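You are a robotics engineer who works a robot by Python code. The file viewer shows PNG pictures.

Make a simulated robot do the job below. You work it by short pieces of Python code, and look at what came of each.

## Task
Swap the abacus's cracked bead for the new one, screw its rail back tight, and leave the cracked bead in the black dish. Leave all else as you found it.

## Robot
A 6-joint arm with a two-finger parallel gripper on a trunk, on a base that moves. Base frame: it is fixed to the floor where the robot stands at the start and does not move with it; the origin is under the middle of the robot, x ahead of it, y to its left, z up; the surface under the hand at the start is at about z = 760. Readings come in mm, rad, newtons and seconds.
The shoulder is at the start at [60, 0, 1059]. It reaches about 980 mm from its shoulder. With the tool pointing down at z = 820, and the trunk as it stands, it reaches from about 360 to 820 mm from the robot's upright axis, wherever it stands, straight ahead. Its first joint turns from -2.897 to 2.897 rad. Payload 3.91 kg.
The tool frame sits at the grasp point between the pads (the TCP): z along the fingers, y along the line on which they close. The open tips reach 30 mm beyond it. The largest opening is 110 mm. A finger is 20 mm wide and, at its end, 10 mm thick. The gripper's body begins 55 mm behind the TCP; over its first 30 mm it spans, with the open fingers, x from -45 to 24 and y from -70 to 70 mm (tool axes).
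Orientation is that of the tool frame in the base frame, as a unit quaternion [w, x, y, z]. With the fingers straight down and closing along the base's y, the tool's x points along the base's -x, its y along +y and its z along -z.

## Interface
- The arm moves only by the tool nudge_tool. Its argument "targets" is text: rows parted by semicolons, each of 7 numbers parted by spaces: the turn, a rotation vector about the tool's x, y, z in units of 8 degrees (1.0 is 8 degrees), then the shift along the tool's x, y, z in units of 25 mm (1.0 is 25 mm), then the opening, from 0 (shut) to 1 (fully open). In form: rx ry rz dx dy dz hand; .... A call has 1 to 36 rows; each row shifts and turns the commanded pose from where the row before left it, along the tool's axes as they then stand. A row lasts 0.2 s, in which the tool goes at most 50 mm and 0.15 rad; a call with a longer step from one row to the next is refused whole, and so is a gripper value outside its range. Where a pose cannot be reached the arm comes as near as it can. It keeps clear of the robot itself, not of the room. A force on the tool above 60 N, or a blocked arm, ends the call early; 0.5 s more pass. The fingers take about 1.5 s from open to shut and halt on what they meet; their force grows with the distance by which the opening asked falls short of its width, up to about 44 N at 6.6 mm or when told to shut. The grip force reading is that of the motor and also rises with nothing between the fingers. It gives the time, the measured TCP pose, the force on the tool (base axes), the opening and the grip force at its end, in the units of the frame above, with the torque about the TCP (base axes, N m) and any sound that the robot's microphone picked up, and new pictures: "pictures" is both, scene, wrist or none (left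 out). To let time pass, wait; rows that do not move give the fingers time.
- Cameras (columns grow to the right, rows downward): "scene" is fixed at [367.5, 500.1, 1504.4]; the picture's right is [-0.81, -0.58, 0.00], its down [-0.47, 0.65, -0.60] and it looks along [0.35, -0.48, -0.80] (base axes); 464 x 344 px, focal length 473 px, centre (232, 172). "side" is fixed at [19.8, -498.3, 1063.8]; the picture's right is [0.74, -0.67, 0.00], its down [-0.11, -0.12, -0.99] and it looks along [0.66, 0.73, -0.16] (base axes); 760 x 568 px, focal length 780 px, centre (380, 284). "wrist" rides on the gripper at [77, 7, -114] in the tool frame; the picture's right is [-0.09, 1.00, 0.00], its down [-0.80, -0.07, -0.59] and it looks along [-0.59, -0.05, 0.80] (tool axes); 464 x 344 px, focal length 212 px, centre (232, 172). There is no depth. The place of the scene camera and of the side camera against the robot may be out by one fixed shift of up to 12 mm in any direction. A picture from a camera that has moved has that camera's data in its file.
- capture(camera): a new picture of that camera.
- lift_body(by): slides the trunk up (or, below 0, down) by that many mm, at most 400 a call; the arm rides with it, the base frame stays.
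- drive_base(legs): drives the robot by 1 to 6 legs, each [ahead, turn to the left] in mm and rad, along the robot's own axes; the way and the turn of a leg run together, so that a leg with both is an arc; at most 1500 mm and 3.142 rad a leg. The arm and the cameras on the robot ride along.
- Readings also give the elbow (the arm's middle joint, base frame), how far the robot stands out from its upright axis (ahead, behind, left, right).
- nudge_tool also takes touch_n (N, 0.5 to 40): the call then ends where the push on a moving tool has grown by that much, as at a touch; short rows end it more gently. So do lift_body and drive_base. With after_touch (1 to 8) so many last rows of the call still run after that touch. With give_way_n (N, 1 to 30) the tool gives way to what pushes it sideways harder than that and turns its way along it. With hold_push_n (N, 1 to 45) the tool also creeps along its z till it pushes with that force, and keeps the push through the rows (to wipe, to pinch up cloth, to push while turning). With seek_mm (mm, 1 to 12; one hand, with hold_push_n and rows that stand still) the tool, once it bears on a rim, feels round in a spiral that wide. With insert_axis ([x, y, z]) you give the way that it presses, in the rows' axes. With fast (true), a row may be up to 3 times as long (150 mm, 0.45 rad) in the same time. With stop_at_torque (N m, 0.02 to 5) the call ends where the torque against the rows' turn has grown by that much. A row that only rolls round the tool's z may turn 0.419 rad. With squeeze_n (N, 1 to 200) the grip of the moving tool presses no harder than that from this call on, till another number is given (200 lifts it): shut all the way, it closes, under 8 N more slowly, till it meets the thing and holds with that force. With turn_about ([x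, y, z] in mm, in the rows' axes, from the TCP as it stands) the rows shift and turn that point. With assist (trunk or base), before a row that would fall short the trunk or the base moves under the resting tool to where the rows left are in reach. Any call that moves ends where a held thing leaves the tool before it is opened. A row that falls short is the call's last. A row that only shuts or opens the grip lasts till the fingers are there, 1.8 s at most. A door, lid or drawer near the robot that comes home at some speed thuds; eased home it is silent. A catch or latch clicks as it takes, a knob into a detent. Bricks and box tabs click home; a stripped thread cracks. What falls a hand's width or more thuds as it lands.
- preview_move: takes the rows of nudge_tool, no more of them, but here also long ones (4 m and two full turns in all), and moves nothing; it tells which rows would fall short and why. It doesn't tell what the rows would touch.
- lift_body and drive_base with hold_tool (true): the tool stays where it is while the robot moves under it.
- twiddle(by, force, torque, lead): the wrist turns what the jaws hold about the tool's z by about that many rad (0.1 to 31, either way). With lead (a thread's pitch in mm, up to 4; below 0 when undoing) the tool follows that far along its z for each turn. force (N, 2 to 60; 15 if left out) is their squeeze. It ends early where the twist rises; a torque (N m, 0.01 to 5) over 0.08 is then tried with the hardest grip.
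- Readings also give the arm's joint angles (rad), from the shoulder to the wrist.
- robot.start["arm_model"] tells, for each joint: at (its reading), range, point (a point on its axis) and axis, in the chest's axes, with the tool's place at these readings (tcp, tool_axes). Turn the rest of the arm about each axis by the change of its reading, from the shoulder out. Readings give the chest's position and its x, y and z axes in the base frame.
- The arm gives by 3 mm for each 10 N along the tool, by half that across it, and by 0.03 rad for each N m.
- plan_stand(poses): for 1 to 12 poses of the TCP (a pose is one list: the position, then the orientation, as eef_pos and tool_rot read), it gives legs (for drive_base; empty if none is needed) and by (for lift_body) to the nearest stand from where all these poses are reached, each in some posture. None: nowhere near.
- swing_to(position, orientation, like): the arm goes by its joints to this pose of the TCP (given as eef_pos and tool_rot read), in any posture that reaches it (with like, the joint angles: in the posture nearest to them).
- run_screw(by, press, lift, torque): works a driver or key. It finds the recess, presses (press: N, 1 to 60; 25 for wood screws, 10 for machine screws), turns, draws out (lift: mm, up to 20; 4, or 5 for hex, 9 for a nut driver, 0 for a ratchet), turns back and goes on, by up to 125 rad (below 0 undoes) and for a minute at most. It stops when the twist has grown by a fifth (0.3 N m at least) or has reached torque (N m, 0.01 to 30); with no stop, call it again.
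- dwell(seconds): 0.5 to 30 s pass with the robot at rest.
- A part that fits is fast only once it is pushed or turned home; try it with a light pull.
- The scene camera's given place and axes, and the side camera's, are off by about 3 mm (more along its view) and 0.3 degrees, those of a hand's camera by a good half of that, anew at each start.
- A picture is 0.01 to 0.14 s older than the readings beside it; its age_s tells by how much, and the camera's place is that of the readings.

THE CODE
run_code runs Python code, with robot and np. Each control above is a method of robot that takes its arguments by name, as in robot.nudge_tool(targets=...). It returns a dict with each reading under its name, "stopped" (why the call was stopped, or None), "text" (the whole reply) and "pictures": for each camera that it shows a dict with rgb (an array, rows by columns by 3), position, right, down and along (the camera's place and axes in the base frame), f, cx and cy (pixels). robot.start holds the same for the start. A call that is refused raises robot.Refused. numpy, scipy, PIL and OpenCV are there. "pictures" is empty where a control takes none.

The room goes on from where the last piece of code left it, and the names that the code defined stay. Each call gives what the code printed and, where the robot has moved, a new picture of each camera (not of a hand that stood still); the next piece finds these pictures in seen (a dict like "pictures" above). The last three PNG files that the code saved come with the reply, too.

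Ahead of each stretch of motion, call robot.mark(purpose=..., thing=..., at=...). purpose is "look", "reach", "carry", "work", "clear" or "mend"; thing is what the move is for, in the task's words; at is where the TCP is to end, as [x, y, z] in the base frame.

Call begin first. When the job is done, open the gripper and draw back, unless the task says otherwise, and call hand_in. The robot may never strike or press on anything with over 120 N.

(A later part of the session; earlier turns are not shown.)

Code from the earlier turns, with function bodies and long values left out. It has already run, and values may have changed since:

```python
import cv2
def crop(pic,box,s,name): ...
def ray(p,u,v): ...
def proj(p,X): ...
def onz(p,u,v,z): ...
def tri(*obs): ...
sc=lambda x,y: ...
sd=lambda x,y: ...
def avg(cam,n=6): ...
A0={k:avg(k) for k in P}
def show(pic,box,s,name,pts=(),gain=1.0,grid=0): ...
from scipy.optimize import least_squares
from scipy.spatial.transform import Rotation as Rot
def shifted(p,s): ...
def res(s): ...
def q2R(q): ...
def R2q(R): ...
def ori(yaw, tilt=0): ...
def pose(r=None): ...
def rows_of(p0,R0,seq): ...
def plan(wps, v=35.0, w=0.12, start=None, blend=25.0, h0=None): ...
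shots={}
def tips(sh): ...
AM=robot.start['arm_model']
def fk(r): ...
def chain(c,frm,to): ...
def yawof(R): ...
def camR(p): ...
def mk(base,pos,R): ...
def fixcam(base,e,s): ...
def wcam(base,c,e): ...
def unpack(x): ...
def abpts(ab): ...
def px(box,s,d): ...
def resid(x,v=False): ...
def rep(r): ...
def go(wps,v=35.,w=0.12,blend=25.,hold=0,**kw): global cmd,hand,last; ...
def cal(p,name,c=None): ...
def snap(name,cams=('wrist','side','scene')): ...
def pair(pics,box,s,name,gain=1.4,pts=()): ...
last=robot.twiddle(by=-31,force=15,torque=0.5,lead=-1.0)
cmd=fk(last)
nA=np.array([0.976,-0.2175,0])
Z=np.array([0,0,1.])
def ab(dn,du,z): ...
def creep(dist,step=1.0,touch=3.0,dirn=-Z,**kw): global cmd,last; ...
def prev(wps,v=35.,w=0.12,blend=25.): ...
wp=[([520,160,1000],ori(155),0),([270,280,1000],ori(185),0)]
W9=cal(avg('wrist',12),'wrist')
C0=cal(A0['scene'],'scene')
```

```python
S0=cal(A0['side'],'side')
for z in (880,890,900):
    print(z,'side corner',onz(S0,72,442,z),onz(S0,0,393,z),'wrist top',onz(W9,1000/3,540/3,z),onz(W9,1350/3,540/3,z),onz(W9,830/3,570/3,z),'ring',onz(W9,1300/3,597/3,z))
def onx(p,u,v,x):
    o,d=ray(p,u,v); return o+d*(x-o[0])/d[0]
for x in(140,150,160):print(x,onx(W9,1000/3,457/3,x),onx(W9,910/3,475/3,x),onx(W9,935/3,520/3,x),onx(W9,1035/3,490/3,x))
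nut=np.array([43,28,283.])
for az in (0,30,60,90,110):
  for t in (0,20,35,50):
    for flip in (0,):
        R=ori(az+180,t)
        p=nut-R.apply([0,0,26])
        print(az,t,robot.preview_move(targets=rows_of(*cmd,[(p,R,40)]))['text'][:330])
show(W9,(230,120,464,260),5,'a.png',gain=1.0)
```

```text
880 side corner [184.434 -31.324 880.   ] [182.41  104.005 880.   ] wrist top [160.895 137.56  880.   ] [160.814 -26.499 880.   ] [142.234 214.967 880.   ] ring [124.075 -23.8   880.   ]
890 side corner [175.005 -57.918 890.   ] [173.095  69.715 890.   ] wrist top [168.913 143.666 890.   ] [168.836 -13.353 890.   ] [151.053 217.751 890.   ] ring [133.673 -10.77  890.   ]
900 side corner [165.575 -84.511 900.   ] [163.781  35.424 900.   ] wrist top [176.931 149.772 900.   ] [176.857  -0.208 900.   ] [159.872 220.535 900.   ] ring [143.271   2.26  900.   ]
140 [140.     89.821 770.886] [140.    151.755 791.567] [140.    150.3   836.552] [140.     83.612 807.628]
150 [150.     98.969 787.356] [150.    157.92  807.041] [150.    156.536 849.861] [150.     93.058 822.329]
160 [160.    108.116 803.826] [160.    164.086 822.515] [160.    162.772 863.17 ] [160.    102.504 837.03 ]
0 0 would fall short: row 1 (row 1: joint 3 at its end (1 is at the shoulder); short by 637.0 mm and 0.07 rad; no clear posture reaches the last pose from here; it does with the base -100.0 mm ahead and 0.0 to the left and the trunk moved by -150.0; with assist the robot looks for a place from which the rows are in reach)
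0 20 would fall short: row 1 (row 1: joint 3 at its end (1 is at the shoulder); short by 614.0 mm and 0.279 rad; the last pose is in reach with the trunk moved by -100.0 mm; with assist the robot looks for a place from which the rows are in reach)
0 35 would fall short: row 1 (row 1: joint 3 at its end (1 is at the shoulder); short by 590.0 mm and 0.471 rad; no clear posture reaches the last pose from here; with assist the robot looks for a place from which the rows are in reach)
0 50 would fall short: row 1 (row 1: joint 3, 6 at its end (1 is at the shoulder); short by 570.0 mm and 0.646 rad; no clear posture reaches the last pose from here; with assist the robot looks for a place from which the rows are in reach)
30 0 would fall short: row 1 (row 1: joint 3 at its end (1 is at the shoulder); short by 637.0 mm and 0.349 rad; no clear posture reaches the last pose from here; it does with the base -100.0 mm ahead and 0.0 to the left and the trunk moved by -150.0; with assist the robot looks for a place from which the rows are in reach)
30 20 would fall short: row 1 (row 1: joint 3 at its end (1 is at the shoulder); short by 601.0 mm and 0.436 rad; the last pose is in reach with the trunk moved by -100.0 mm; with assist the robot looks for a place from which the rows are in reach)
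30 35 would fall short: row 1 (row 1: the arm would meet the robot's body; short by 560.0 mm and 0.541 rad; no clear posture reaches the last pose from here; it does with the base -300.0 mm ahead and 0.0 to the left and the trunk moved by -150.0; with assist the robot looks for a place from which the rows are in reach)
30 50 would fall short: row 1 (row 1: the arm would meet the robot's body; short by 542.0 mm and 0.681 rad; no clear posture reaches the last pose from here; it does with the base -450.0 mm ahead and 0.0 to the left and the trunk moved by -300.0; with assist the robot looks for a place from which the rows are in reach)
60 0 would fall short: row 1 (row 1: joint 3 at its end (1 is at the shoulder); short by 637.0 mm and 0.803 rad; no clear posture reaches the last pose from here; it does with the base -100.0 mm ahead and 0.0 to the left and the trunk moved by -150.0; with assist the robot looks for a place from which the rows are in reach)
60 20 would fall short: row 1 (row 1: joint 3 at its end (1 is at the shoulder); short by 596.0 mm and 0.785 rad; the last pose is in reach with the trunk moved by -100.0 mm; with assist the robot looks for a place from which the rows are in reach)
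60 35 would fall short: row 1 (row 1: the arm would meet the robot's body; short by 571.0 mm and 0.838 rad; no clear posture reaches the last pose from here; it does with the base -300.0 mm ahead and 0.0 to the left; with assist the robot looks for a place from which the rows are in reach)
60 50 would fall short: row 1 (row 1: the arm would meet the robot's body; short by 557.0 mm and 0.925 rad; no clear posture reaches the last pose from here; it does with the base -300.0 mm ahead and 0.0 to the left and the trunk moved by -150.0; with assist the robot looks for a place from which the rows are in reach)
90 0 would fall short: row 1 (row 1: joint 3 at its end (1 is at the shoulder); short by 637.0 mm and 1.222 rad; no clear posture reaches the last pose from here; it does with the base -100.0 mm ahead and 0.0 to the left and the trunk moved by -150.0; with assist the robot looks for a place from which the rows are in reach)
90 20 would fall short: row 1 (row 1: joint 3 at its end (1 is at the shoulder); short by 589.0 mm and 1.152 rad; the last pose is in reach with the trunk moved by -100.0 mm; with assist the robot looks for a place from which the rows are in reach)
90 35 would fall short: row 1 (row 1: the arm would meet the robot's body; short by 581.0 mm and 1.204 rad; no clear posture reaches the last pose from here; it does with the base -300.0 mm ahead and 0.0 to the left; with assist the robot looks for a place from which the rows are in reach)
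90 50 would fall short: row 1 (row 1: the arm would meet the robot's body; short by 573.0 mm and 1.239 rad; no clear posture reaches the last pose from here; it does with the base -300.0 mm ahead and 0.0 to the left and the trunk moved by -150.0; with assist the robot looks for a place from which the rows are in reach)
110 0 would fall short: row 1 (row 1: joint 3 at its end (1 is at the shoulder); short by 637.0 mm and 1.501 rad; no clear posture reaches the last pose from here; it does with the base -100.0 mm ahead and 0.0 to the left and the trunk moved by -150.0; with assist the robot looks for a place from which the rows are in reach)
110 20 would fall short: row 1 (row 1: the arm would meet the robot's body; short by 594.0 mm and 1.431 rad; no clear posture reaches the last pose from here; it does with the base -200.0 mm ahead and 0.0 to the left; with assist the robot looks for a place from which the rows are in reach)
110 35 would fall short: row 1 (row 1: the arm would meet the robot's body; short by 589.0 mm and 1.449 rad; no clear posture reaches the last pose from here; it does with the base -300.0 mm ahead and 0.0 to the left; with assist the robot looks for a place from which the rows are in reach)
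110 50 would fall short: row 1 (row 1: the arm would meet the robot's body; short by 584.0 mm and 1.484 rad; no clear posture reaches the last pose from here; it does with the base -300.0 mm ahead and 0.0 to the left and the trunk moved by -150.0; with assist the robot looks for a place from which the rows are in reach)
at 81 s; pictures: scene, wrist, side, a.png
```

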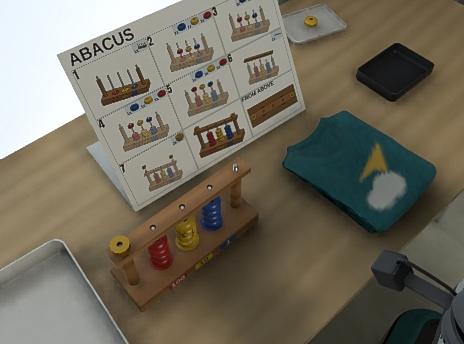

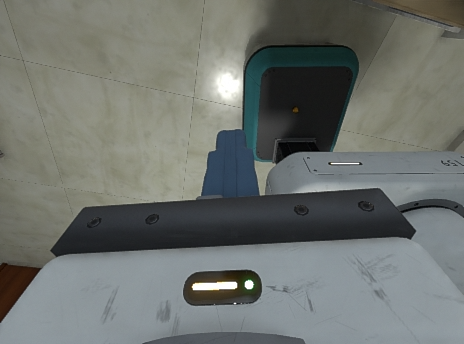

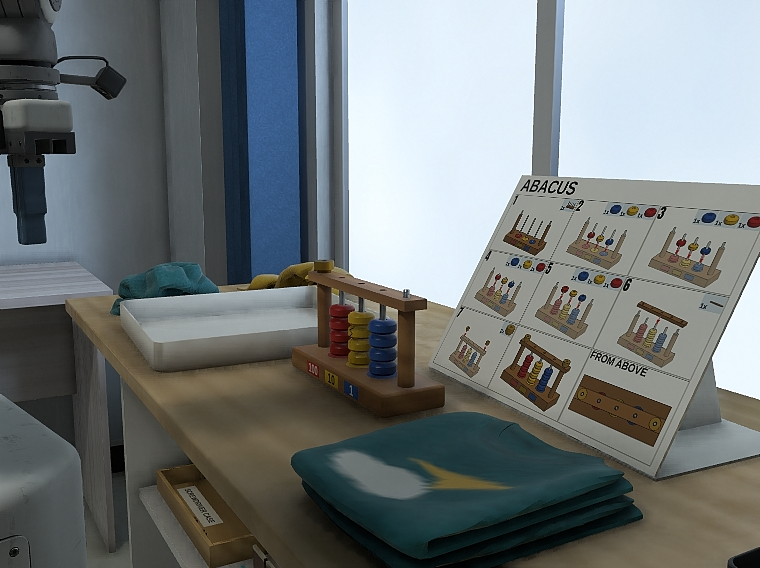

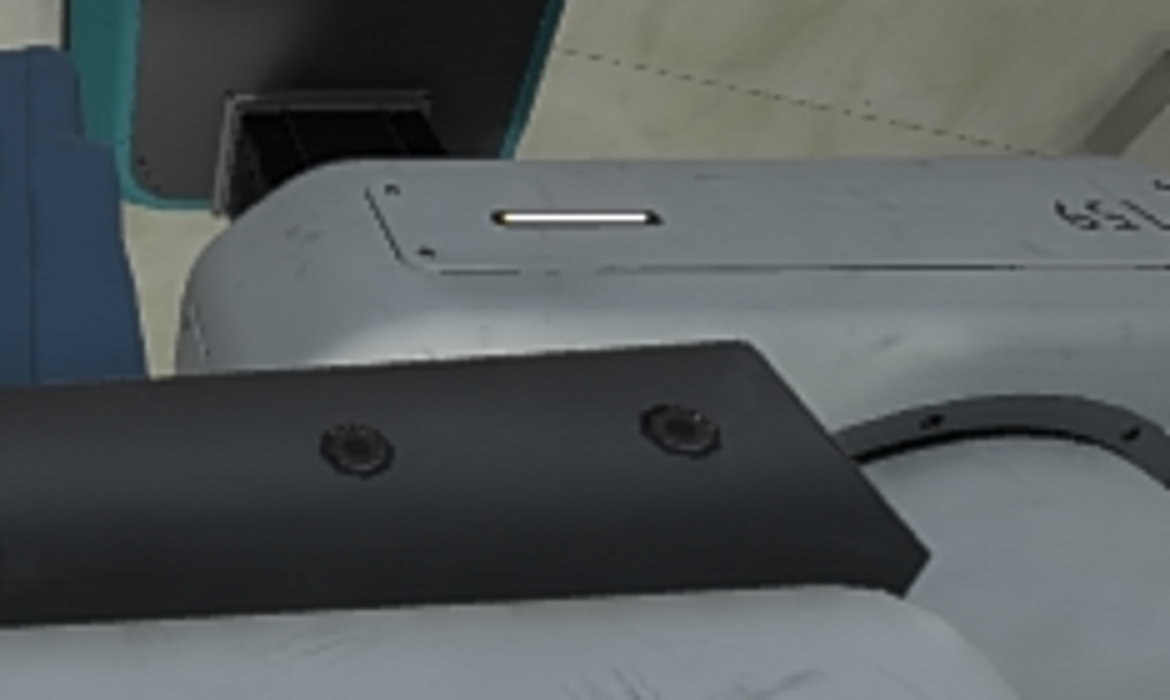

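```python
def fkq(q,zc=1059.9,links=False):
    q=np.array(q)-AM['at'];pts=[np.array(AM['tcp'])];R=Rot.from_matrix(np.array(AM['tool_axes']).T)
    for i in range(6,-1,-1):
        a=np.array(AM['axis'][i])
        if not a.any(): continue
        Q=Rot.from_rotvec(a/np.linalg.norm(a)*q[i]);c=np.array(AM['point'][i]);pts=[c+Q.apply(p-c) for p in pts];R=Q*R
        if i in(5,3,1):pts.append(c)
    pts=np.array(pts)+[0.6,0,zc]
    return (pts,R) if links else (pts[0],R)
def fk(r): return fkq(r['joint angles'],r['chest position'][2])
IDX=[0,1,3,4,5,6]
def ik(p,R,q0,zc):
    def full(x): q=np.zeros(7);q[IDX]=x;return q
    def e(x):
        a,b=fkq(full(x),zc);return np.r_[a-p,200*(b*R.inv()).as_rotvec(),0.05*(x-np.array(q0)[IDX])]
    return full(least_squares(e,np.array(q0)[IDX]).x)
def planar(a,r,zw,phi,roll=-48):
    R=ori(a+180,phi)*Rot.from_euler('z',-roll,degrees=True)
    w=np.array([60.5+r*np.cos(np.radians(a)),r*np.sin(np.radians(a)),zw]);return w+R.apply([0,0,205]),R
def boxd(p,zc):
    d=np.abs(p-[0,0,zc-210])-np.array([172,230,50]);return np.linalg.norm(np.maximum(d,0))
def clear(q,zc):
    (t,w,e,s),R=fkq(q,zc,True);L=np.linspace(0,1,30)[:,None]
    return dict(upper=round(min(boxd(p,zc) for p in s+(e-s)*L)),fore=round(min(boxd(p,zc) for p in e+(w-e)*L)),table=round(332-e@nA),ez=round(e[2]))
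for drop in (80,100,120,140):
  for a in (45,52,60):
    out=[]
    for phi in (10,15,20,25,30):
        zc=1059.9-drop;r=13+231*np.sin(np.radians(phi));zw=283+231*np.cos(np.radians(phi))
        p,R=planar(a,r,zw,phi);q=ik(p,R,[-np.radians(a),1.9,0,2,0,-0.5,-2.3],zc);c=clear(q,zc)
        wp=[(*planar(60,400,960,0),40),(*planar(a,360,700,15),40),(*planar(a,220,zw+drop+30,phi),40),(*planar(a,r,zw+drop,phi),40)]
        p0,R0,seq=plan(wp,45,0.14,cmd);t=robot.preview_move(targets=rows_of(p0,R0,seq))['text']
        out.append('%d:u%d f%d t%d %s'%(phi,c['upper'],c['fore'],c['table'],'OK' if t.startswith('every') else t[t.find('(')+1:][:32]))
    print(drop,a,len(seq),' | '.join(out))
```

```text
80 45 21 10:u39 f74 t95 OK | 15:u45 f77 t91 OK | 20:u50 f81 t89 OK | 25:u53 f86 t87 OK | 30:u55 f91 t86 OK
80 52 21 10:u26 f56 t130 row 21: the arm would meet the r | 15:u32 f58 t127 OK | 20:u37 f61 t125 OK | 25:u40 f65 t124 OK | 30:u42 f69 t123 OK
80 60 21 10:u6 f31 t174 row 19: the arm would meet the r | 15:u12 f32 t172 row 20: the arm would meet the r | 20:u17 f35 t170 row 20: the arm would meet the r | 25:u20 f39 t169 row 20: the arm would meet the r | 30:u22 f43 t168 row 20: the arm would meet the r
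100 45 21 10:u46 f67 t91 OK | 15:u52 f71 t87 OK | 20:u58 f75 t85 OK | 25:u62 f81 t83 OK | 30:u64 f87 t82 OK
100 52 21 10:u33 f50 t127 OK | 15:u39 f52 t124 OK | 20:u45 f56 t122 OK | 25:u49 f60 t121 OK | 30:u51 f65 t120 OK
100 60 21 10:u13 f26 t171 row 20: the arm would meet the r | 15:u19 f27 t169 row 20: the arm would meet the r | 20:u25 f29 t168 row 21: the arm would meet the r | 25:u29 f34 t167 row 21: the arm would meet the r | 30:u32 f39 t166 OK
120 45 21 10:u53 f60 t87 OK | 15:u60 f63 t84 OK | 20:u66 f68 t81 OK | 25:u70 f74 t79 OK | 30:u73 f81 t78 OK
120 52 21 10:u40 f44 t124 OK | 15:u47 f46 t121 OK | 20:u53 f50 t119 OK | 25:u58 f54 t118 OK | 30:u61 f60 t117 OK
120 60 21 10:u20 f20 t169 row 20: the arm would meet the r | 15:u28 f22 t167 row 21: the arm would meet the r | 20:u34 f24 t166 OK | 25:u39 f28 t165 OK | 30:u42 f33 t164 OK
140 45 21 10:u60 f51 t84 OK | 15:u67 f55 t80 OK | 20:u74 f60 t77 OK | 25:u78 f67 t75 OK | 30:u81 f74 t74 OK
140 52 21 10:u47 f36 t122 OK | 15:u55 f39 t119 OK | 20:u62 f43 t116 OK | 25:u67 f48 t115 OK | 30:u70 f54 t114 OK
140 60 21 10:u27 f14 t167 row 18: the arm would meet the r | 15:u36 f16 t165 row 19: the arm would meet the r | 20:u44 f19 t164 OK | 25:u49 f22 t163 OK | 30:u53 f27 t162 OK
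at 81 s; pictures: scene, wrist, side
```

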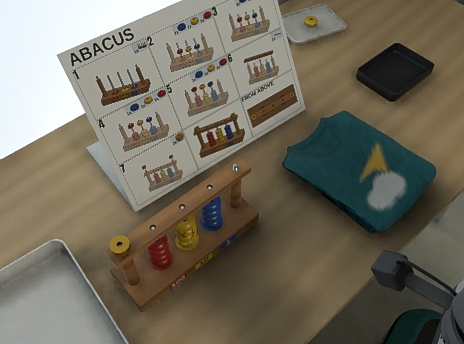

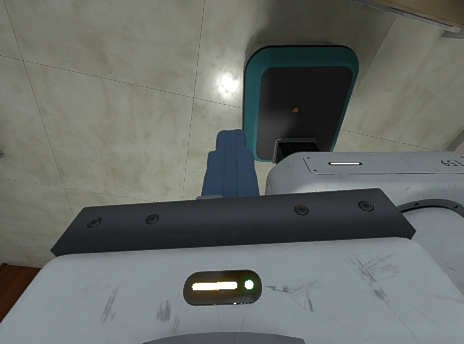

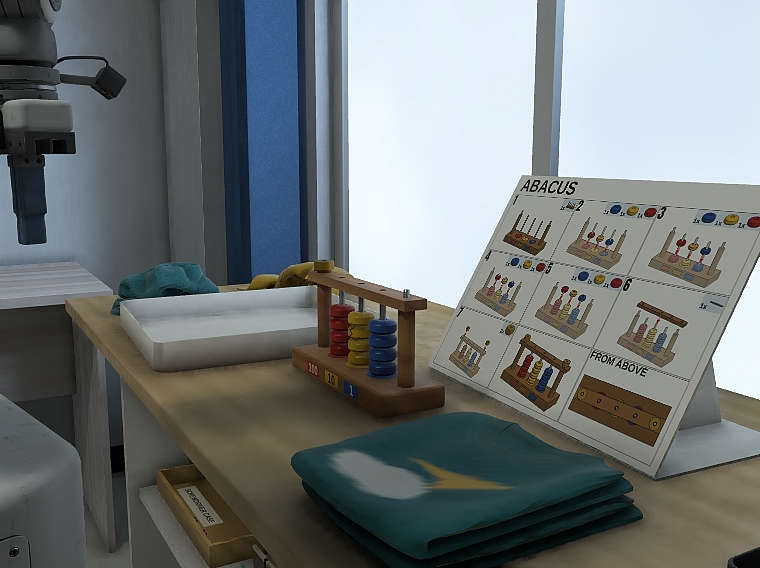

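```python
robot.mark(purpose='mend',thing='fetch the dropped thumb nut from the base deck',at=[50,35,308])
last=robot.lift_body(by=-110);cmd=(cmd[0]-110*Z,cmd[1]);rep(last)
zc=last['chest position'][2]
def check(wps,v=35,w=0.12,blend=25):
    p0,R0,seq=plan(wps,v,w,cmd,blend);q=np.array(last['joint angles']);zc=last['chest position'][2]
    for p,R,h in seq:
        q=ik(p,R,q,zc);print(p.round(),q[IDX].round(2),clear(q,zc),'cam n',round((p+R.apply([100,7,-114]))@nA))
wp=[(*planar(62,400,860,0),20),(*planar(56,350,670,15),40),(*planar(50,200,590,30),50)]
check(wp,blend=50);ok=prev(wp,blend=50)
```

```text
t 83.1 cmd [270. 280. 890.] fk [270.9 280.5 889.4] read [270.7, 280.1, 888.9] yaw -175.20 z [ 4.8 -1.5] F [0.0, 0.1, -0.1] T [-0.03, -0.01, -0.01] open 0.0 9.8 stop None trunk [-374.0, 236.0]
[269. 283. 879.] [-0.94  0.12  2.32  0.    0.7  -2.3 ] {'upper': 160, 'fore': 315, 'table': 239, 'ez': 1342} cam n 298
[267. 290. 858.] [-0.95  0.17  2.33  0.    0.64 -2.3 ] {'upper': 160, 'fore': 296, 'table': 232, 'ez': 1337} cam n 295
[264. 300. 826.] [-0.97  0.25  2.34  0.    0.55 -2.3 ] {'upper': 160, 'fore': 268, 'table': 223, 'ez': 1327} cam n 289
[261. 310. 795.] [-1.    0.34  2.34  0.    0.46 -2.3 ] {'upper': 160, 'fore': 242, 'table': 214, 'ez': 1314} cam n 283
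[258. 320. 763.] [-1.02  0.43  2.32  0.    0.38 -2.3 ] {'upper': 160, 'fore': 218, 'table': 207, 'ez': 1297} cam n 278
[255. 330. 731.] [-1.04  0.53  2.3   0.    0.31 -2.3 ] {'upper': 160, 'fore': 196, 'table': 201, 'ez': 1276} cam n 272
[252. 339. 699.] [-1.06  0.62  2.28  0.    0.25 -2.3 ] {'upper': 160, 'fore': 178, 'table': 197, 'ez': 1254} cam n 266
[249. 343. 668.] [-1.07  0.7   2.26  0.    0.18 -2.31] {'upper': 160, 'fore': 161, 'table': 193, 'ez': 1230} cam n 262
[246. 339. 638.] [-1.07  0.79  2.24  0.01  0.15 -2.31] {'upper': 160, 'fore': 147, 'table': 187, 'ez': 1205} cam n 260
[243. 326. 609.] [-1.06  0.86  2.22  0.02  0.12 -2.32] {'upper': 160, 'fore': 135, 'table': 178, 'ez': 1180} cam n 262
[239. 309. 580.] [-1.04  0.94  2.21  0.04  0.1  -2.34] {'upper': 160, 'fore': 125, 'table': 168, 'ez': 1154} cam n 264
[236. 292. 551.] [-1.03  1.02  2.19  0.06  0.07 -2.36] {'upper': 160, 'fore': 118, 'table': 158, 'ez': 1126} cam n 267
[233. 276. 522.] [-1.01  1.1   2.17  0.06  0.06 -2.36] {'upper': 160, 'fore': 113, 'table': 148, 'ez': 1095} cam n 269
[228. 258. 496.] [-0.99  1.18  2.14  0.05  0.05 -2.35] {'upper': 160, 'fore': 106, 'table': 138, 'ez': 1066} cam n 271
[219. 236. 475.] [-0.98  1.25  2.14  0.07  0.03 -2.37] {'upper': 160, 'fore': 95, 'table': 131, 'ez': 1041} cam n 269
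[206. 212. 460.] [-0.97  1.3   2.15  0.58  0.01 -2.87] {'upper': 160, 'fore': 83, 'table': 124, 'ez': 1020} cam n 264
[189. 185. 451.] [-0.95  1.35  2.17  2.81  0.03 -5.1 ] {'upper': 160, 'fore': 70, 'table': 119, 'ez': 1000} cam n 256
[173. 157. 441.] [-0.94  1.4   2.19  2.97  0.06 -5.26] {'upper': 160, 'fore': 61, 'table': 113, 'ez': 979} cam n 249
[156. 130. 432.] [-0.92  1.46  2.21  3.03  0.09 -5.32] {'upper': 160, 'fore': 56, 'table': 106, 'ez': 956} cam n 241
[140. 102. 422.] [-0.9   1.52  2.22  3.08  0.12 -5.38] {'upper': 151, 'fore': 54, 'table': 98, 'ez': 931} cam n 233
[129.  84. 416.] [-0.88  1.57  2.22  3.12  0.13 -5.42] {'upper': 143, 'fore': 53, 'table': 92, 'ez': 913} cam n 228
[123.  75. 412.] [-0.87  1.59  2.22  3.14  0.14 -5.44] {'upper': 138, 'fore': 53, 'table': 89, 'ez': 904} cam n 225
22 would fall short: row 18 (row 18: joint 6 at its end (1 is at the shoulder); short by 35.0 mm and 0.035 rad; another posture of the arm reaches the last pose; with assist the robot looks for a place from which the rows are in reach)
at 83 s; pictures: scene, wrist, side
```

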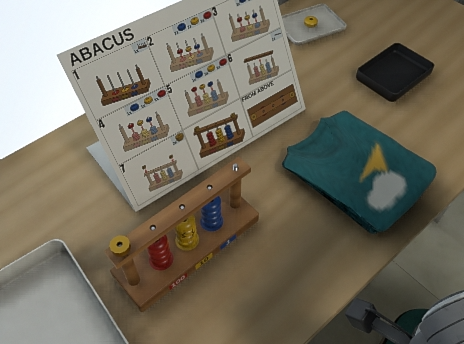

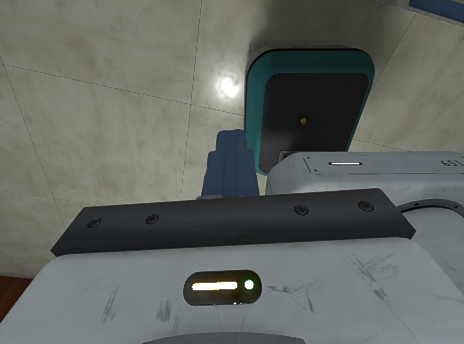

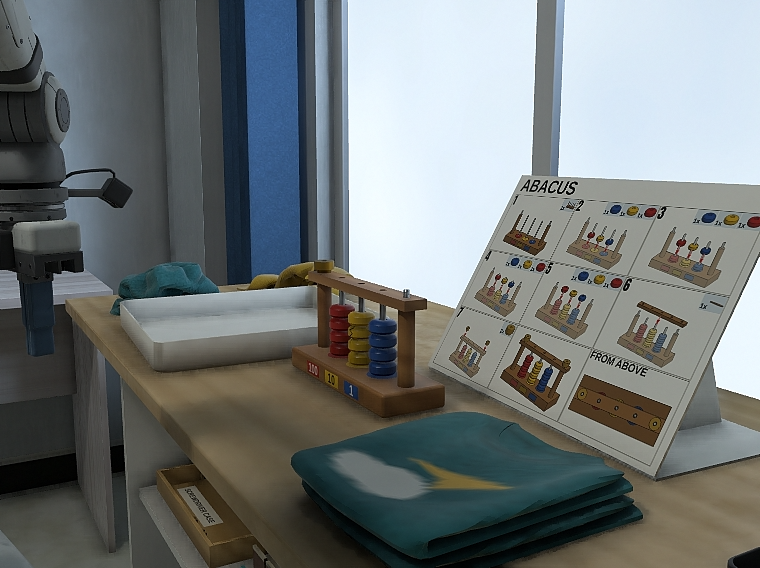

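```python
qa=np.array([-1.08,0.70,0,2.26,0,0.18,-2.3]);qb=np.array([-0.87,1.61,0,2.18,0,-0.2,-2.3])
for s in np.linspace(0,1,9):
    q=qa+(qb-qa)*s;p,R=fkq(q,zc);print(p.round(),clear(q,zc),round((p+R.apply([100,7,-114]))@nA))
cmd=(cmd[0],fk(last)[1])
wp=[(*fkq(qa,zc),50)]
if prev(wp):
    go(wp);snap('10',('wrist',))
    if not last['stopped']:
        p,R=fkq(qb,zc)
        last=robot.swing_to(position=[float(x) for x in p],orientation=R2q(R),like=[float(x) for x in qb]);cmd=(p,R);rep(last);print(last['joint angles']);snap('11')
        show(shots['10']['wrist'],(0,0,464,230),2.7,'a.png',gain=1.4)
        show(shots['11']['wrist'],(130,0,350,200),5,'b.png',gain=1.4)
```

```text
[245. 345. 669.] {'upper': 160, 'fore': 160, 'table': 196, 'ez': 1231} 257
[244. 323. 626.] {'upper': 160, 'fore': 136, 'table': 180, 'ez': 1197} 264
[241. 298. 585.] {'upper': 160, 'fore': 118, 'table': 164, 'ez': 1159} 269
[233. 269. 545.] {'upper': 160, 'fore': 105, 'table': 148, 'ez': 1119} 271
[222. 237. 508.] {'upper': 160, 'fore': 88, 'table': 133, 'ez': 1076} 270
[206. 203. 474.] {'upper': 160, 'fore': 72, 'table': 119, 'ez': 1032} 265
[187. 166. 443.] {'upper': 160, 'fore': 65, 'table': 107, 'ez': 987} 258
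[163. 128. 416.] {'upper': 157, 'fore': 62, 'table': 96, 'ez': 941} 246
[135.  89. 394.] {'upper': 134, 'fore': 60, 'table': 89, 'ez': 896} 232
9 every row is in reach
t 85.3 cmd [244.8 344.8 668.9] fk [245.1 345.  667.5] read [244.0, 345.1, 668.1] yaw -166.37 z [-5.7 -0.7] F [-0.4, 0.2, 0.2] T [-0.02, -0.02, -0.03] open 50.2 0.1 stop None trunk [-374.0, 236.0]
t 88.0 cmd [135.4  88.6 393.5] fk [135.3  88.3 392.4] read [134.6, 88.1, 392.4] yaw -175.35 z [-279.2 -330.4] F [-0.5, -0.7, 0.3] T [-0.03, -0.01, 0.03] open 50.2 0.1 stop None trunk [-374.0, 236.0]
[-0.869, 1.613, 0.0, 2.178, 0.0, -0.202, -2.302]
at 88 s; pictures: scene, wrist, side, a.png, b.png
```

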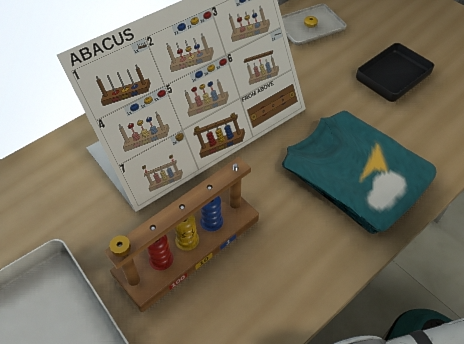

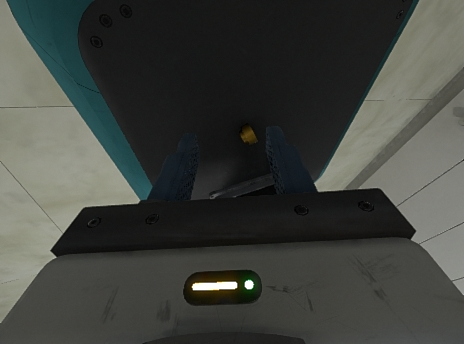

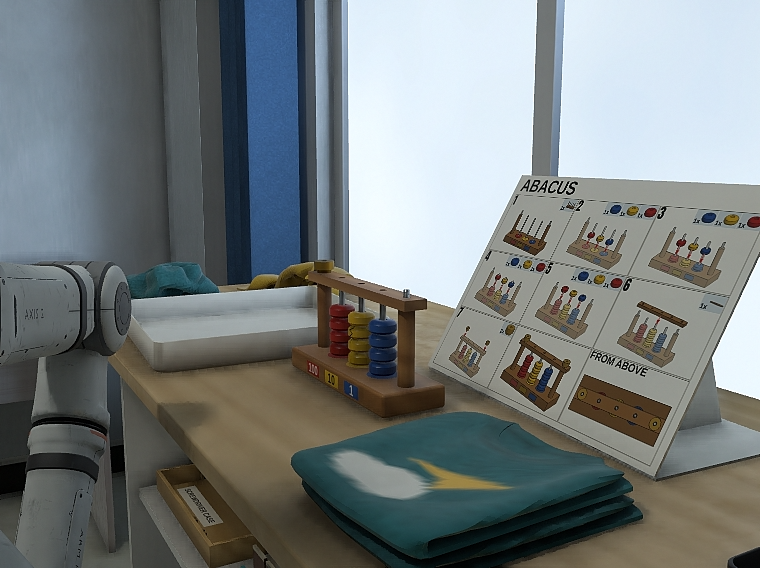

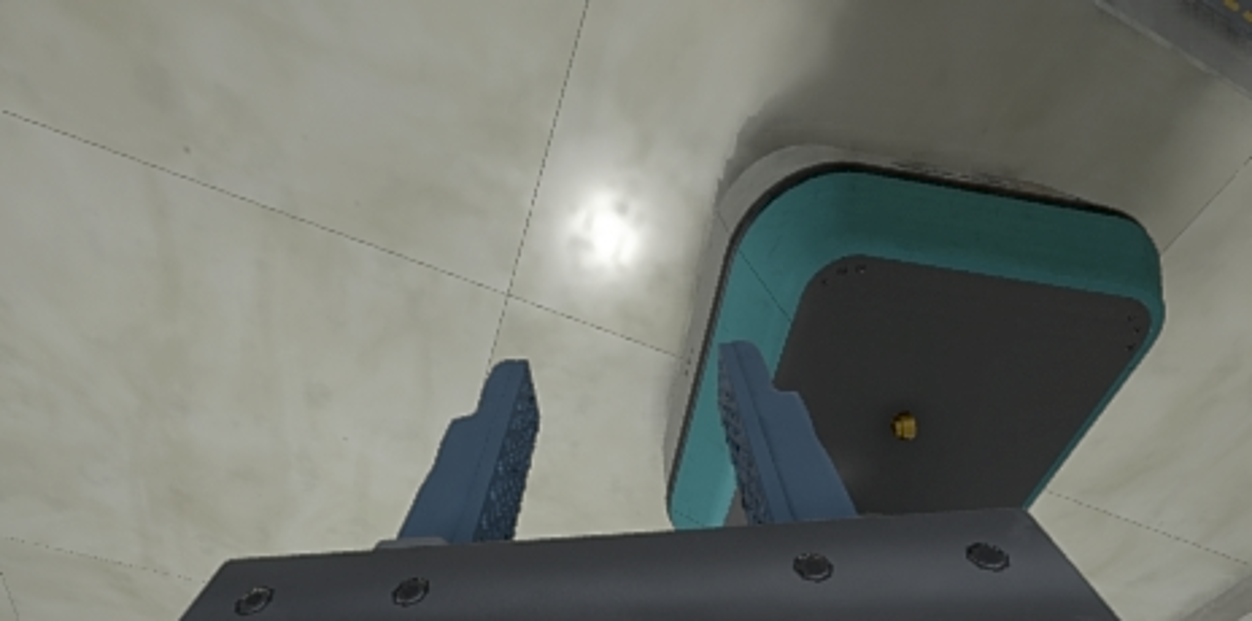

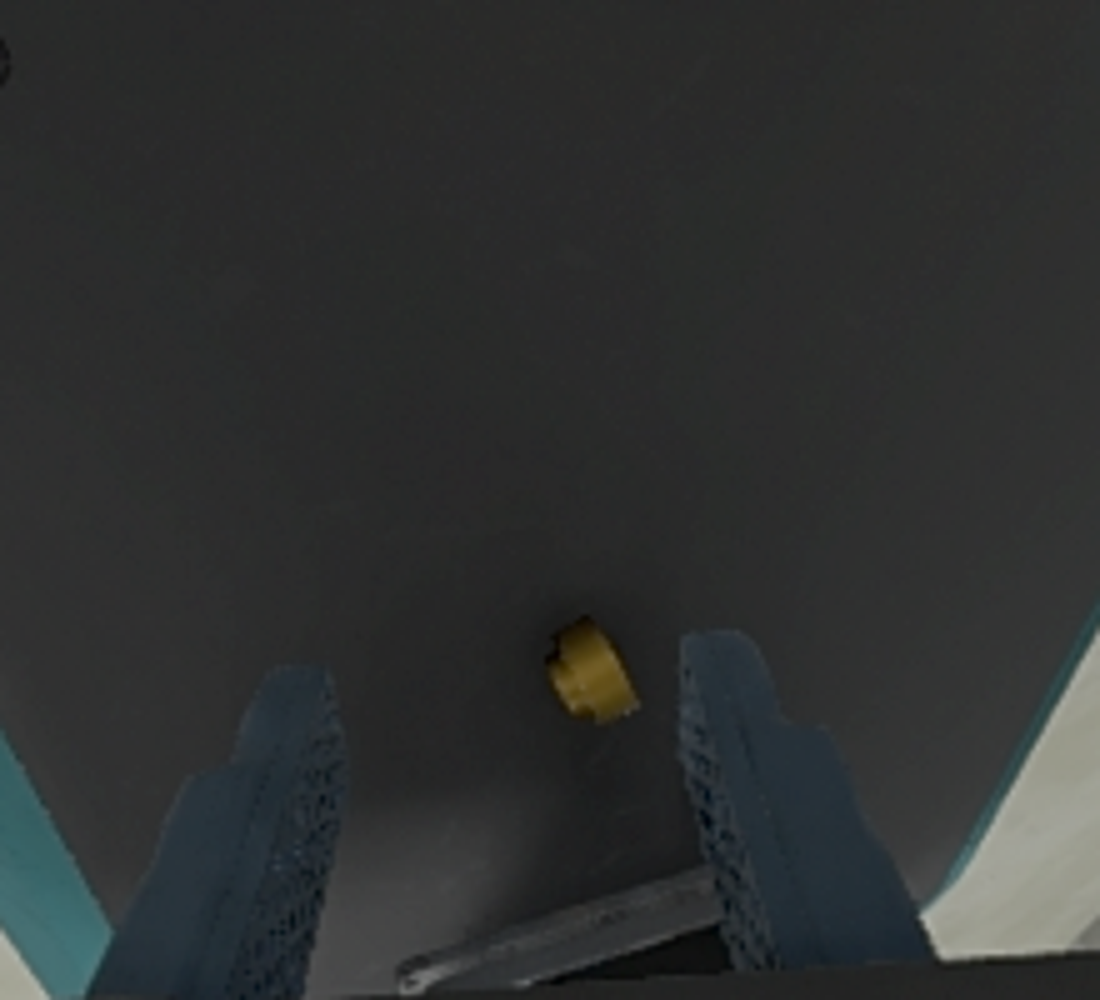

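```python
def circ(c,a,r,n=36):
    a=np.array(a,float)/np.linalg.norm(a);e=np.cross(a,[0.3,0.2,0.9]);e/=np.linalg.norm(e);g=np.cross(a,e);t=np.linspace(0,2*np.pi,n,endpoint=False)[:,None]
    return c+r*(np.cos(t)*e+np.sin(t)*g)
def nutrings(c,a): # c body centre, a toward the top face
    return [circ(c+6*a,a,13.8),circ(c-6*a,a,13.8),circ(c-6*a,a,9.6),circ(c-10*a,a,9.6)]
def sil(pic,parts,box,ss=8):
    m=np.zeros(((box[3]-box[1])*ss,(box[2]-box[0])*ss),np.uint8)
    for X in parts:
        uv=((proj(pic,X)-box[:2])*ss-0.5)*16;cv2.fillConvexPoly(m,cv2.convexHull(uv.astype(np.int32)),255,cv2.LINE_8,4)
    return m/255.
def ymask(pic,box,ss=8,th=12):
    a=pic['rgb'][box[1]:box[3],box[0]:box[2]].astype(np.float32);y=a[...,0]-a[...,2]
    return (cv2.resize(y,None,fx=ss,fy=ss,interpolation=cv2.INTER_CUBIC)>th)*1.
from scipy.optimize import minimize
def wfk(k): return cal(shots[k]['wrist'],'wrist',shots[k]['fk'])
def fitnut(views,x0):
    bs=[]
    for w in views:
        uv=proj(w,x0[:3]).astype(int);h=int(22*w['f']/((x0[:3]-w['position'])@w['along']))+4;bs.append(np.array([uv[0]-h,uv[1]-h,uv[0]+h,uv[1]+h]))
    ms=[ymask(w,b) for w,b in zip(views,bs)]
    def cost(x):
        a=np.array([np.cos(np.radians(x[3])),np.sin(np.radians(x[3])),0]);r=nutrings(x[:3],a)
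        return sum(np.abs(sil(w,[np.vstack(r[:2]),np.vstack(r[2:])],b)-m).sum() for w,b,m in zip(views,bs,ms))
    f=minimize(cost,x0,method='Nelder-Mead',options=dict(initial_simplex=np.vstack([x0,x0+np.diag([2,2,2,8])]),xatol=.03,fatol=1));print(f.x,f.fun/sum(m.sum() for m in ms));return f.x,bs
X,e=tri((wfk('9'),886/3,329/3),(wfk('10'),905/2.7,426/2.7),(wfk('11'),130+597/5,669/5));print(X,e)
views=[wfk('9'),wfk('10'),wfk('11')]
xn,bs=fitnut(views,np.r_[X,-60])
an=np.array([np.cos(np.radians(xn[3])),np.sin(np.radians(xn[3])),0])
show(views[2],tuple(bs[2]),20,'a.png',np.vstack(nutrings(xn[:3],an)),1.6)
show(views[1],tuple(bs[1]),25,'b.png',np.vstack(nutrings(xn[:3],an)),1.6)
for a,b in[((862,269),(125.5,11)),((842,271),(105,20)),((825,281),(96.5,41.5))]:print(tri((views[1],a[0]/2.7,a[1]/2.7),(views[2],*b)))
```

```text
[ 46.7  24.9 283.3] [1.1, 0.6, 0.9]
[ 46.83   24.076 285.262 -60.501] 0.2083778014941302
(array([189.9, 126.2, 271.1]), [0.0, 0.0])
(array([185.4, 142.3, 269.3]), [0.3, 0.3])
(array([173.8, 154.2, 270. ]), [0.6, 0.6])
at 88 s; pictures: a.png, b.png
```

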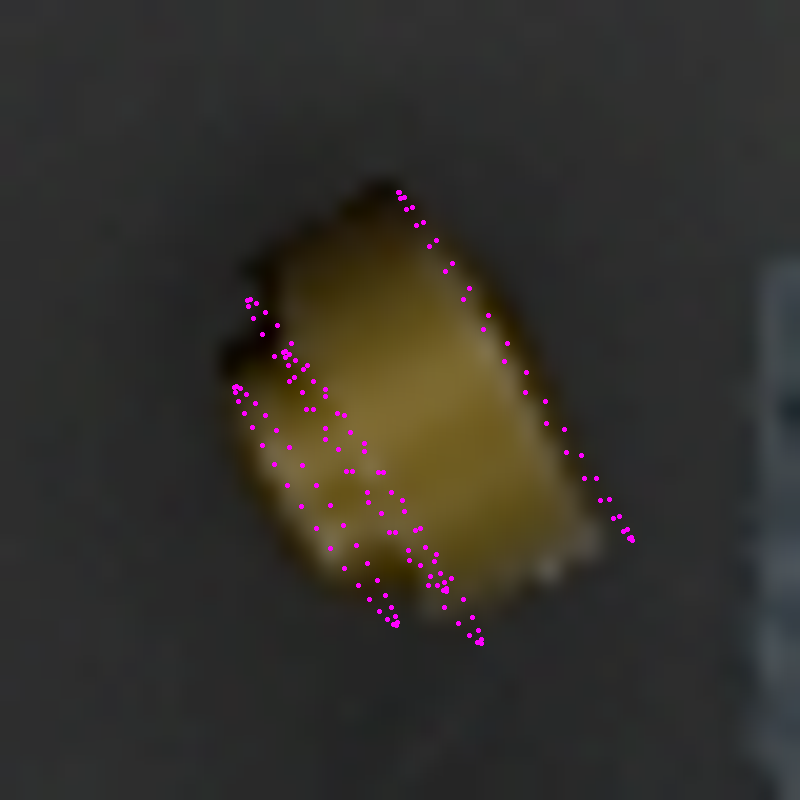

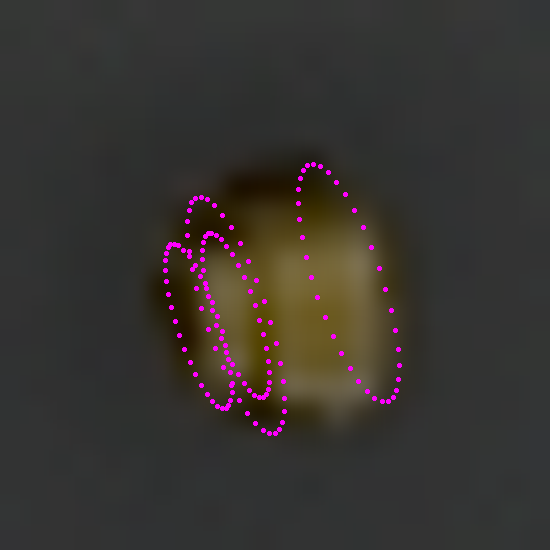

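```python
def graspR(azd,beta,gam):
    a=np.array([np.cos(np.radians(azd)),np.sin(np.radians(azd)),0]);b=np.cross(Z,a)
    up=np.cos(np.radians(beta))*Z+np.sin(np.radians(beta))*b;g=np.radians(gam)
    z=-(np.cos(g)*up+np.sin(g)*a);x=np.cos(g)*a-np.sin(g)*up
    return Rot.from_matrix(np.array([x,np.cross(z,x),z]).T)
nut=np.array([46.5,24.2,283.5]);RG=graspR(-60,12,1.8)
pg=nut-RG.apply([0,0,24]);pp=pg+32*Z+[4,4,0]
wp=[(pp+[14,14,22],RG,42),(pp,RG,39)]
check(wp+[(pg,RG,39)],v=25)
if prev(wp+[(pg,RG,39)],v=25):
    print('ok')
```

```text
[133.  87. 392.] [-0.87  1.62  2.18 -0.03 -0.22 -2.24] {'upper': 133, 'fore': 59, 'table': 87, 'ez': 893} cam n 231
[128.  84. 390.] [-0.86  1.63  2.19 -0.07 -0.26 -2.13] {'upper': 130, 'fore': 58, 'table': 85, 'ez': 887} cam n 229
[121.  79. 387.] [-0.85  1.65  2.21 -0.11 -0.31 -1.99] {'upper': 125, 'fore': 56, 'table': 81, 'ez': 878} cam n 224
[114.  74. 383.] [-0.84  1.68  2.22 -0.13 -0.38 -1.87] {'upper': 120, 'fore': 54, 'table': 79, 'ez': 868} cam n 218
[107.  70. 380.] [-0.83  1.71  2.23 -0.15 -0.44 -1.76] {'upper': 115, 'fore': 51, 'table': 77, 'ez': 858} cam n 210
[100.  65. 376.] [-0.82  1.73  2.24 -0.15 -0.51 -1.65] {'upper': 109, 'fore': 48, 'table': 77, 'ez': 847} cam n 200
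[ 93.  60. 373.] [-0.82  1.77  2.25 -0.15 -0.58 -1.54] {'upper': 102, 'fore': 46, 'table': 78, 'ez': 835} cam n 189
[ 86.  56. 369.] [-0.83  1.8   2.26 -0.15 -0.65 -1.43] {'upper': 95, 'fore': 42, 'table': 82, 'ez': 823} cam n 176
[ 79.  51. 366.] [-0.84  1.83  2.26 -0.15 -0.72 -1.31] {'upper': 86, 'fore': 38, 'table': 89, 'ez': 810} cam n 162
[ 72.  45. 361.] [-0.87  1.87  2.26 -0.14 -0.8  -1.18] {'upper': 75, 'fore': 34, 'table': 100, 'ez': 795} cam n 147
[ 63.  37. 349.] [-0.9   1.92  2.24 -0.14 -0.84 -1.11] {'upper': 59, 'fore': 34, 'table': 114, 'ez': 777} cam n 135
[ 55.  30. 330.] [-0.92  1.98  2.18 -0.15 -0.84 -1.08] {'upper': 44, 'fore': 38, 'table': 126, 'ez': 757} cam n 129
[ 52.  27. 315.] [-0.93  2.01  2.14 -0.15 -0.83 -1.07] {'upper': 35, 'fore': 42, 'table': 132, 'ez': 745} cam n 127
[ 51.  26. 307.] [-0.94  2.03  2.11 -0.15 -0.82 -1.06] {'upper': 31, 'fore': 44, 'table': 135, 'ez': 739} cam n 126
14 would fall short: row 14 (row 14: the arm would meet the robot's body; short by 4.0 mm and 0.0 rad; no clear posture reaches the last pose from here; it does with the base -300.0 mm ahead and 0.0 to the left; with assist the robot looks for a place from which the rows are in reach)
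at 88 s; pictures: scene, wrist, side
```

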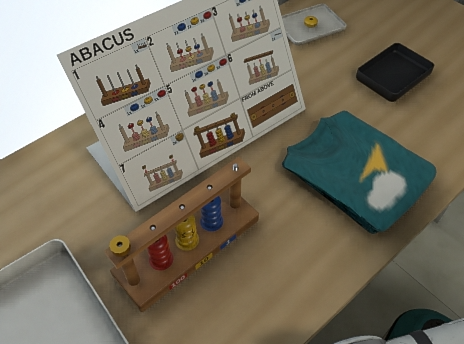

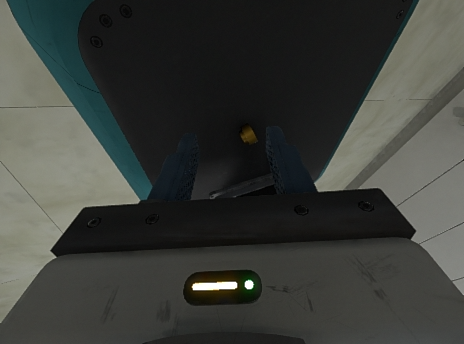

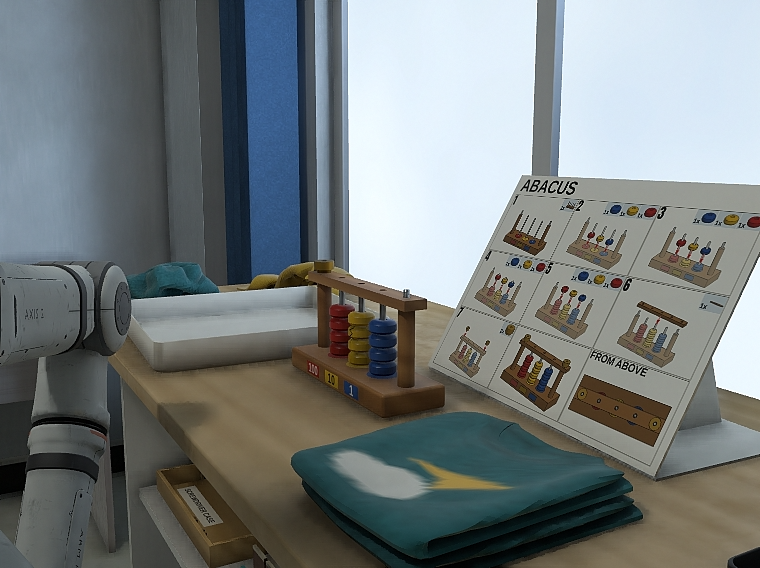

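```python
for be,ga in[(12,3),(12,3.5),(12,4),(10,3.5),(14,3.5)]:
    RG=graspR(-60,be,ga);pg=nut-RG.apply([0,0,24]);pp=pg+32*Z+[3,4,0]
    q=ik(pg,RG,[-.9,2,0,2.1,-.15,-.8,-1.06],zc);print(be,ga,q[IDX].round(2),clear(q,zc),end=' ')
    prev([(pp+[14,16,22],RG,42),(pp,RG,39),(pg,RG,39)],v=25)
```

```text
12 3 [-0.85  2.03  2.11 -0.16 -0.83 -1.14] {'upper': 41, 'fore': 56, 'table': 109, 'ez': 738} 14 would fall short: row 14 (row 14: the arm would meet the robot's body; short by 4.0 mm and 0.0 rad; no clear posture reaches the last pose from here; it does with the base -300.0 mm ahead and 0.0 to the left; with assist the robot looks for a place from which the rows are in reach)
12 3.5 [-0.81  2.03  2.11 -0.16 -0.83 -1.18] {'upper': 45, 'fore': 61, 'table': 97, 'ez': 738} 14 would fall short: row 14 (row 14: the arm would meet the robot's body; short by 4.0 mm and 0.0 rad; no clear posture reaches the last pose from here; it does with the base -300.0 mm ahead and 0.0 to the left; with assist the robot looks for a place from which the rows are in reach)
12 4 [-0.77  2.03  2.11 -0.16 -0.83 -1.22] {'upper': 48, 'fore': 66, 'table': 86, 'ez': 737} 14 would fall short: row 14 (row 14: the arm would meet the robot's body; short by 4.0 mm and 0.0 rad; no clear posture reaches the last pose from here; it does with the base -300.0 mm ahead and 0.0 to the left; with assist the robot looks for a place from which the rows are in reach)
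10 3.5 [-0.86  2.05  2.12 -0.15 -0.89 -1.14] {'upper': 36, 'fore': 54, 'table': 114, 'ez': 733} 14 would fall short: row 14 (row 14: the arm would meet the robot's body; short by 3.0 mm and 0.0 rad; no clear posture reaches the last pose from here; it does with the base -200.0 mm ahead and 0.0 to the left; with assist the robot looks for a place from which the rows are in reach)
14 3.5 [-0.77  2.02  2.11 -0.17 -0.77 -1.2 ] {'upper': 51, 'fore': 67, 'table': 85, 'ez': 742} 14 would fall short: row 14 (row 14: the arm would meet the robot's body; short by 5.0 mm and 0.0 rad; no clear posture reaches the last pose from here; it does with the base -300.0 mm ahead and 0.0 to the left; with assist the robot looks for a place from which the rows are in reach)
at 88 s; pictures: scene, wrist, side
```

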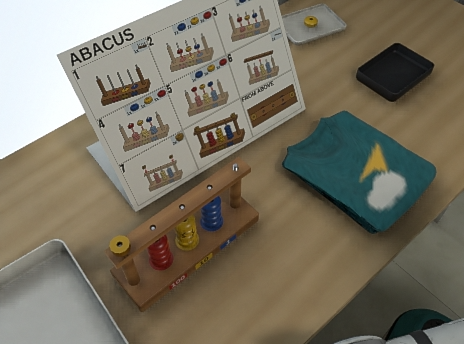

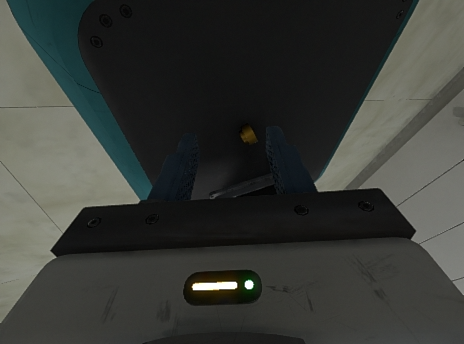

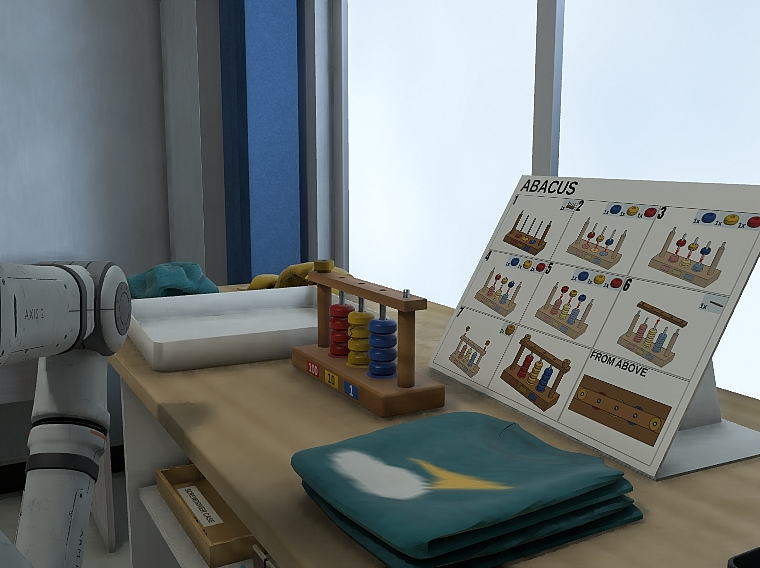

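```python
def flatR(azd,beta,gam):
    return graspR(azd,beta,gam)*Rot.from_euler('z',-90,degrees=True)
nutm=nut-2*an
for be,ga in[(18,0),(20,0),(22,0)]:
    RG=flatR(-60,be,ga);pg=nutm-RG.apply([0,0,25]);pp=pg+32*Z+[5,6,0]
    q=ik(pg,RG,[-.9,2,0,2.1,-.15,-.8,-2.7],zc);print(be,ga,yawof(RG),q[IDX].round(2),clear(q,zc),end=' ')
    prev([(pp+[14,16,18],RG,36),(pp,RG,32),(pg,RG,32)],v=25)
pts,R=fkq(last['joint angles'],zc,True);e=pts[2];a=0.869;ax=np.array([np.sin(a),-np.cos(a),0])
show(shots['11']['side'],(0,230,200,430),5,'a.png',np.vstack([[e],circ(e+55*ax,ax,42),circ(e+70*ax,ax,42,12)]),1.4)
RG=flatR(-60,20,0);pg=nutm-RG.apply([0,0,25]);pp=pg+32*Z+[5,6,0]
check([(pp+[14,16,18],RG,36),(pp,RG,32),(pg,RG,32)],v=25)
```

```text
18 0 -150.0 [-0.92  1.98  2.09 -0.2  -0.65 -2.6 ] {'upper': 42, 'fore': 49, 'table': 127, 'ez': 754} 10 every row is in reach
20 0 -149.99999999999997 [-0.89  1.98  2.07 -0.22 -0.59 -2.61] {'upper': 48, 'fore': 55, 'table': 115, 'ez': 757} 9 every row is in reach
22 0 -150.0 [-0.86  1.97  2.06 -0.24 -0.54 -2.62] {'upper': 53, 'fore': 62, 'table': 105, 'ez': 760} 9 every row is in reach
[131.  86. 391.] [-0.87  1.62  2.19 -0.03 -0.23 -2.3 ] {'upper': 131, 'fore': 57, 'table': 90, 'ez': 890} cam n 227
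[121.  81. 386.] [-0.88  1.65  2.19 -0.08 -0.29 -2.33] {'upper': 124, 'fore': 53, 'table': 92, 'ez': 879} cam n 217
[108.  73. 378.] [-0.88  1.7   2.2  -0.13 -0.38 -2.39] {'upper': 113, 'fore': 47, 'table': 96, 'ez': 861} cam n 202
[ 94.  65. 370.] [-0.88  1.75  2.21 -0.17 -0.46 -2.47] {'upper': 102, 'fore': 44, 'table': 99, 'ez': 842} cam n 187
[ 80.  56. 361.] [-0.88  1.8   2.21 -0.2  -0.53 -2.57] {'upper': 90, 'fore': 43, 'table': 100, 'ez': 822} cam n 171
[ 67.  46. 349.] [-0.88  1.86  2.19 -0.22 -0.59 -2.63] {'upper': 76, 'fore': 45, 'table': 103, 'ez': 800} cam n 158
[ 58.  36. 330.] [-0.89  1.92  2.14 -0.22 -0.6  -2.62] {'upper': 61, 'fore': 49, 'table': 110, 'ez': 777} cam n 151
[ 54.  32. 315.] [-0.89  1.96  2.1  -0.22 -0.6  -2.62] {'upper': 52, 'fore': 53, 'table': 114, 'ez': 763} cam n 149
[ 53.  30. 307.] [-0.89  1.98  2.07 -0.22 -0.59 -2.61] {'upper': 48, 'fore': 55, 'table': 115, 'ez': 757} cam n 148
at 88 s; pictures: scene, wrist, side, a.png
```

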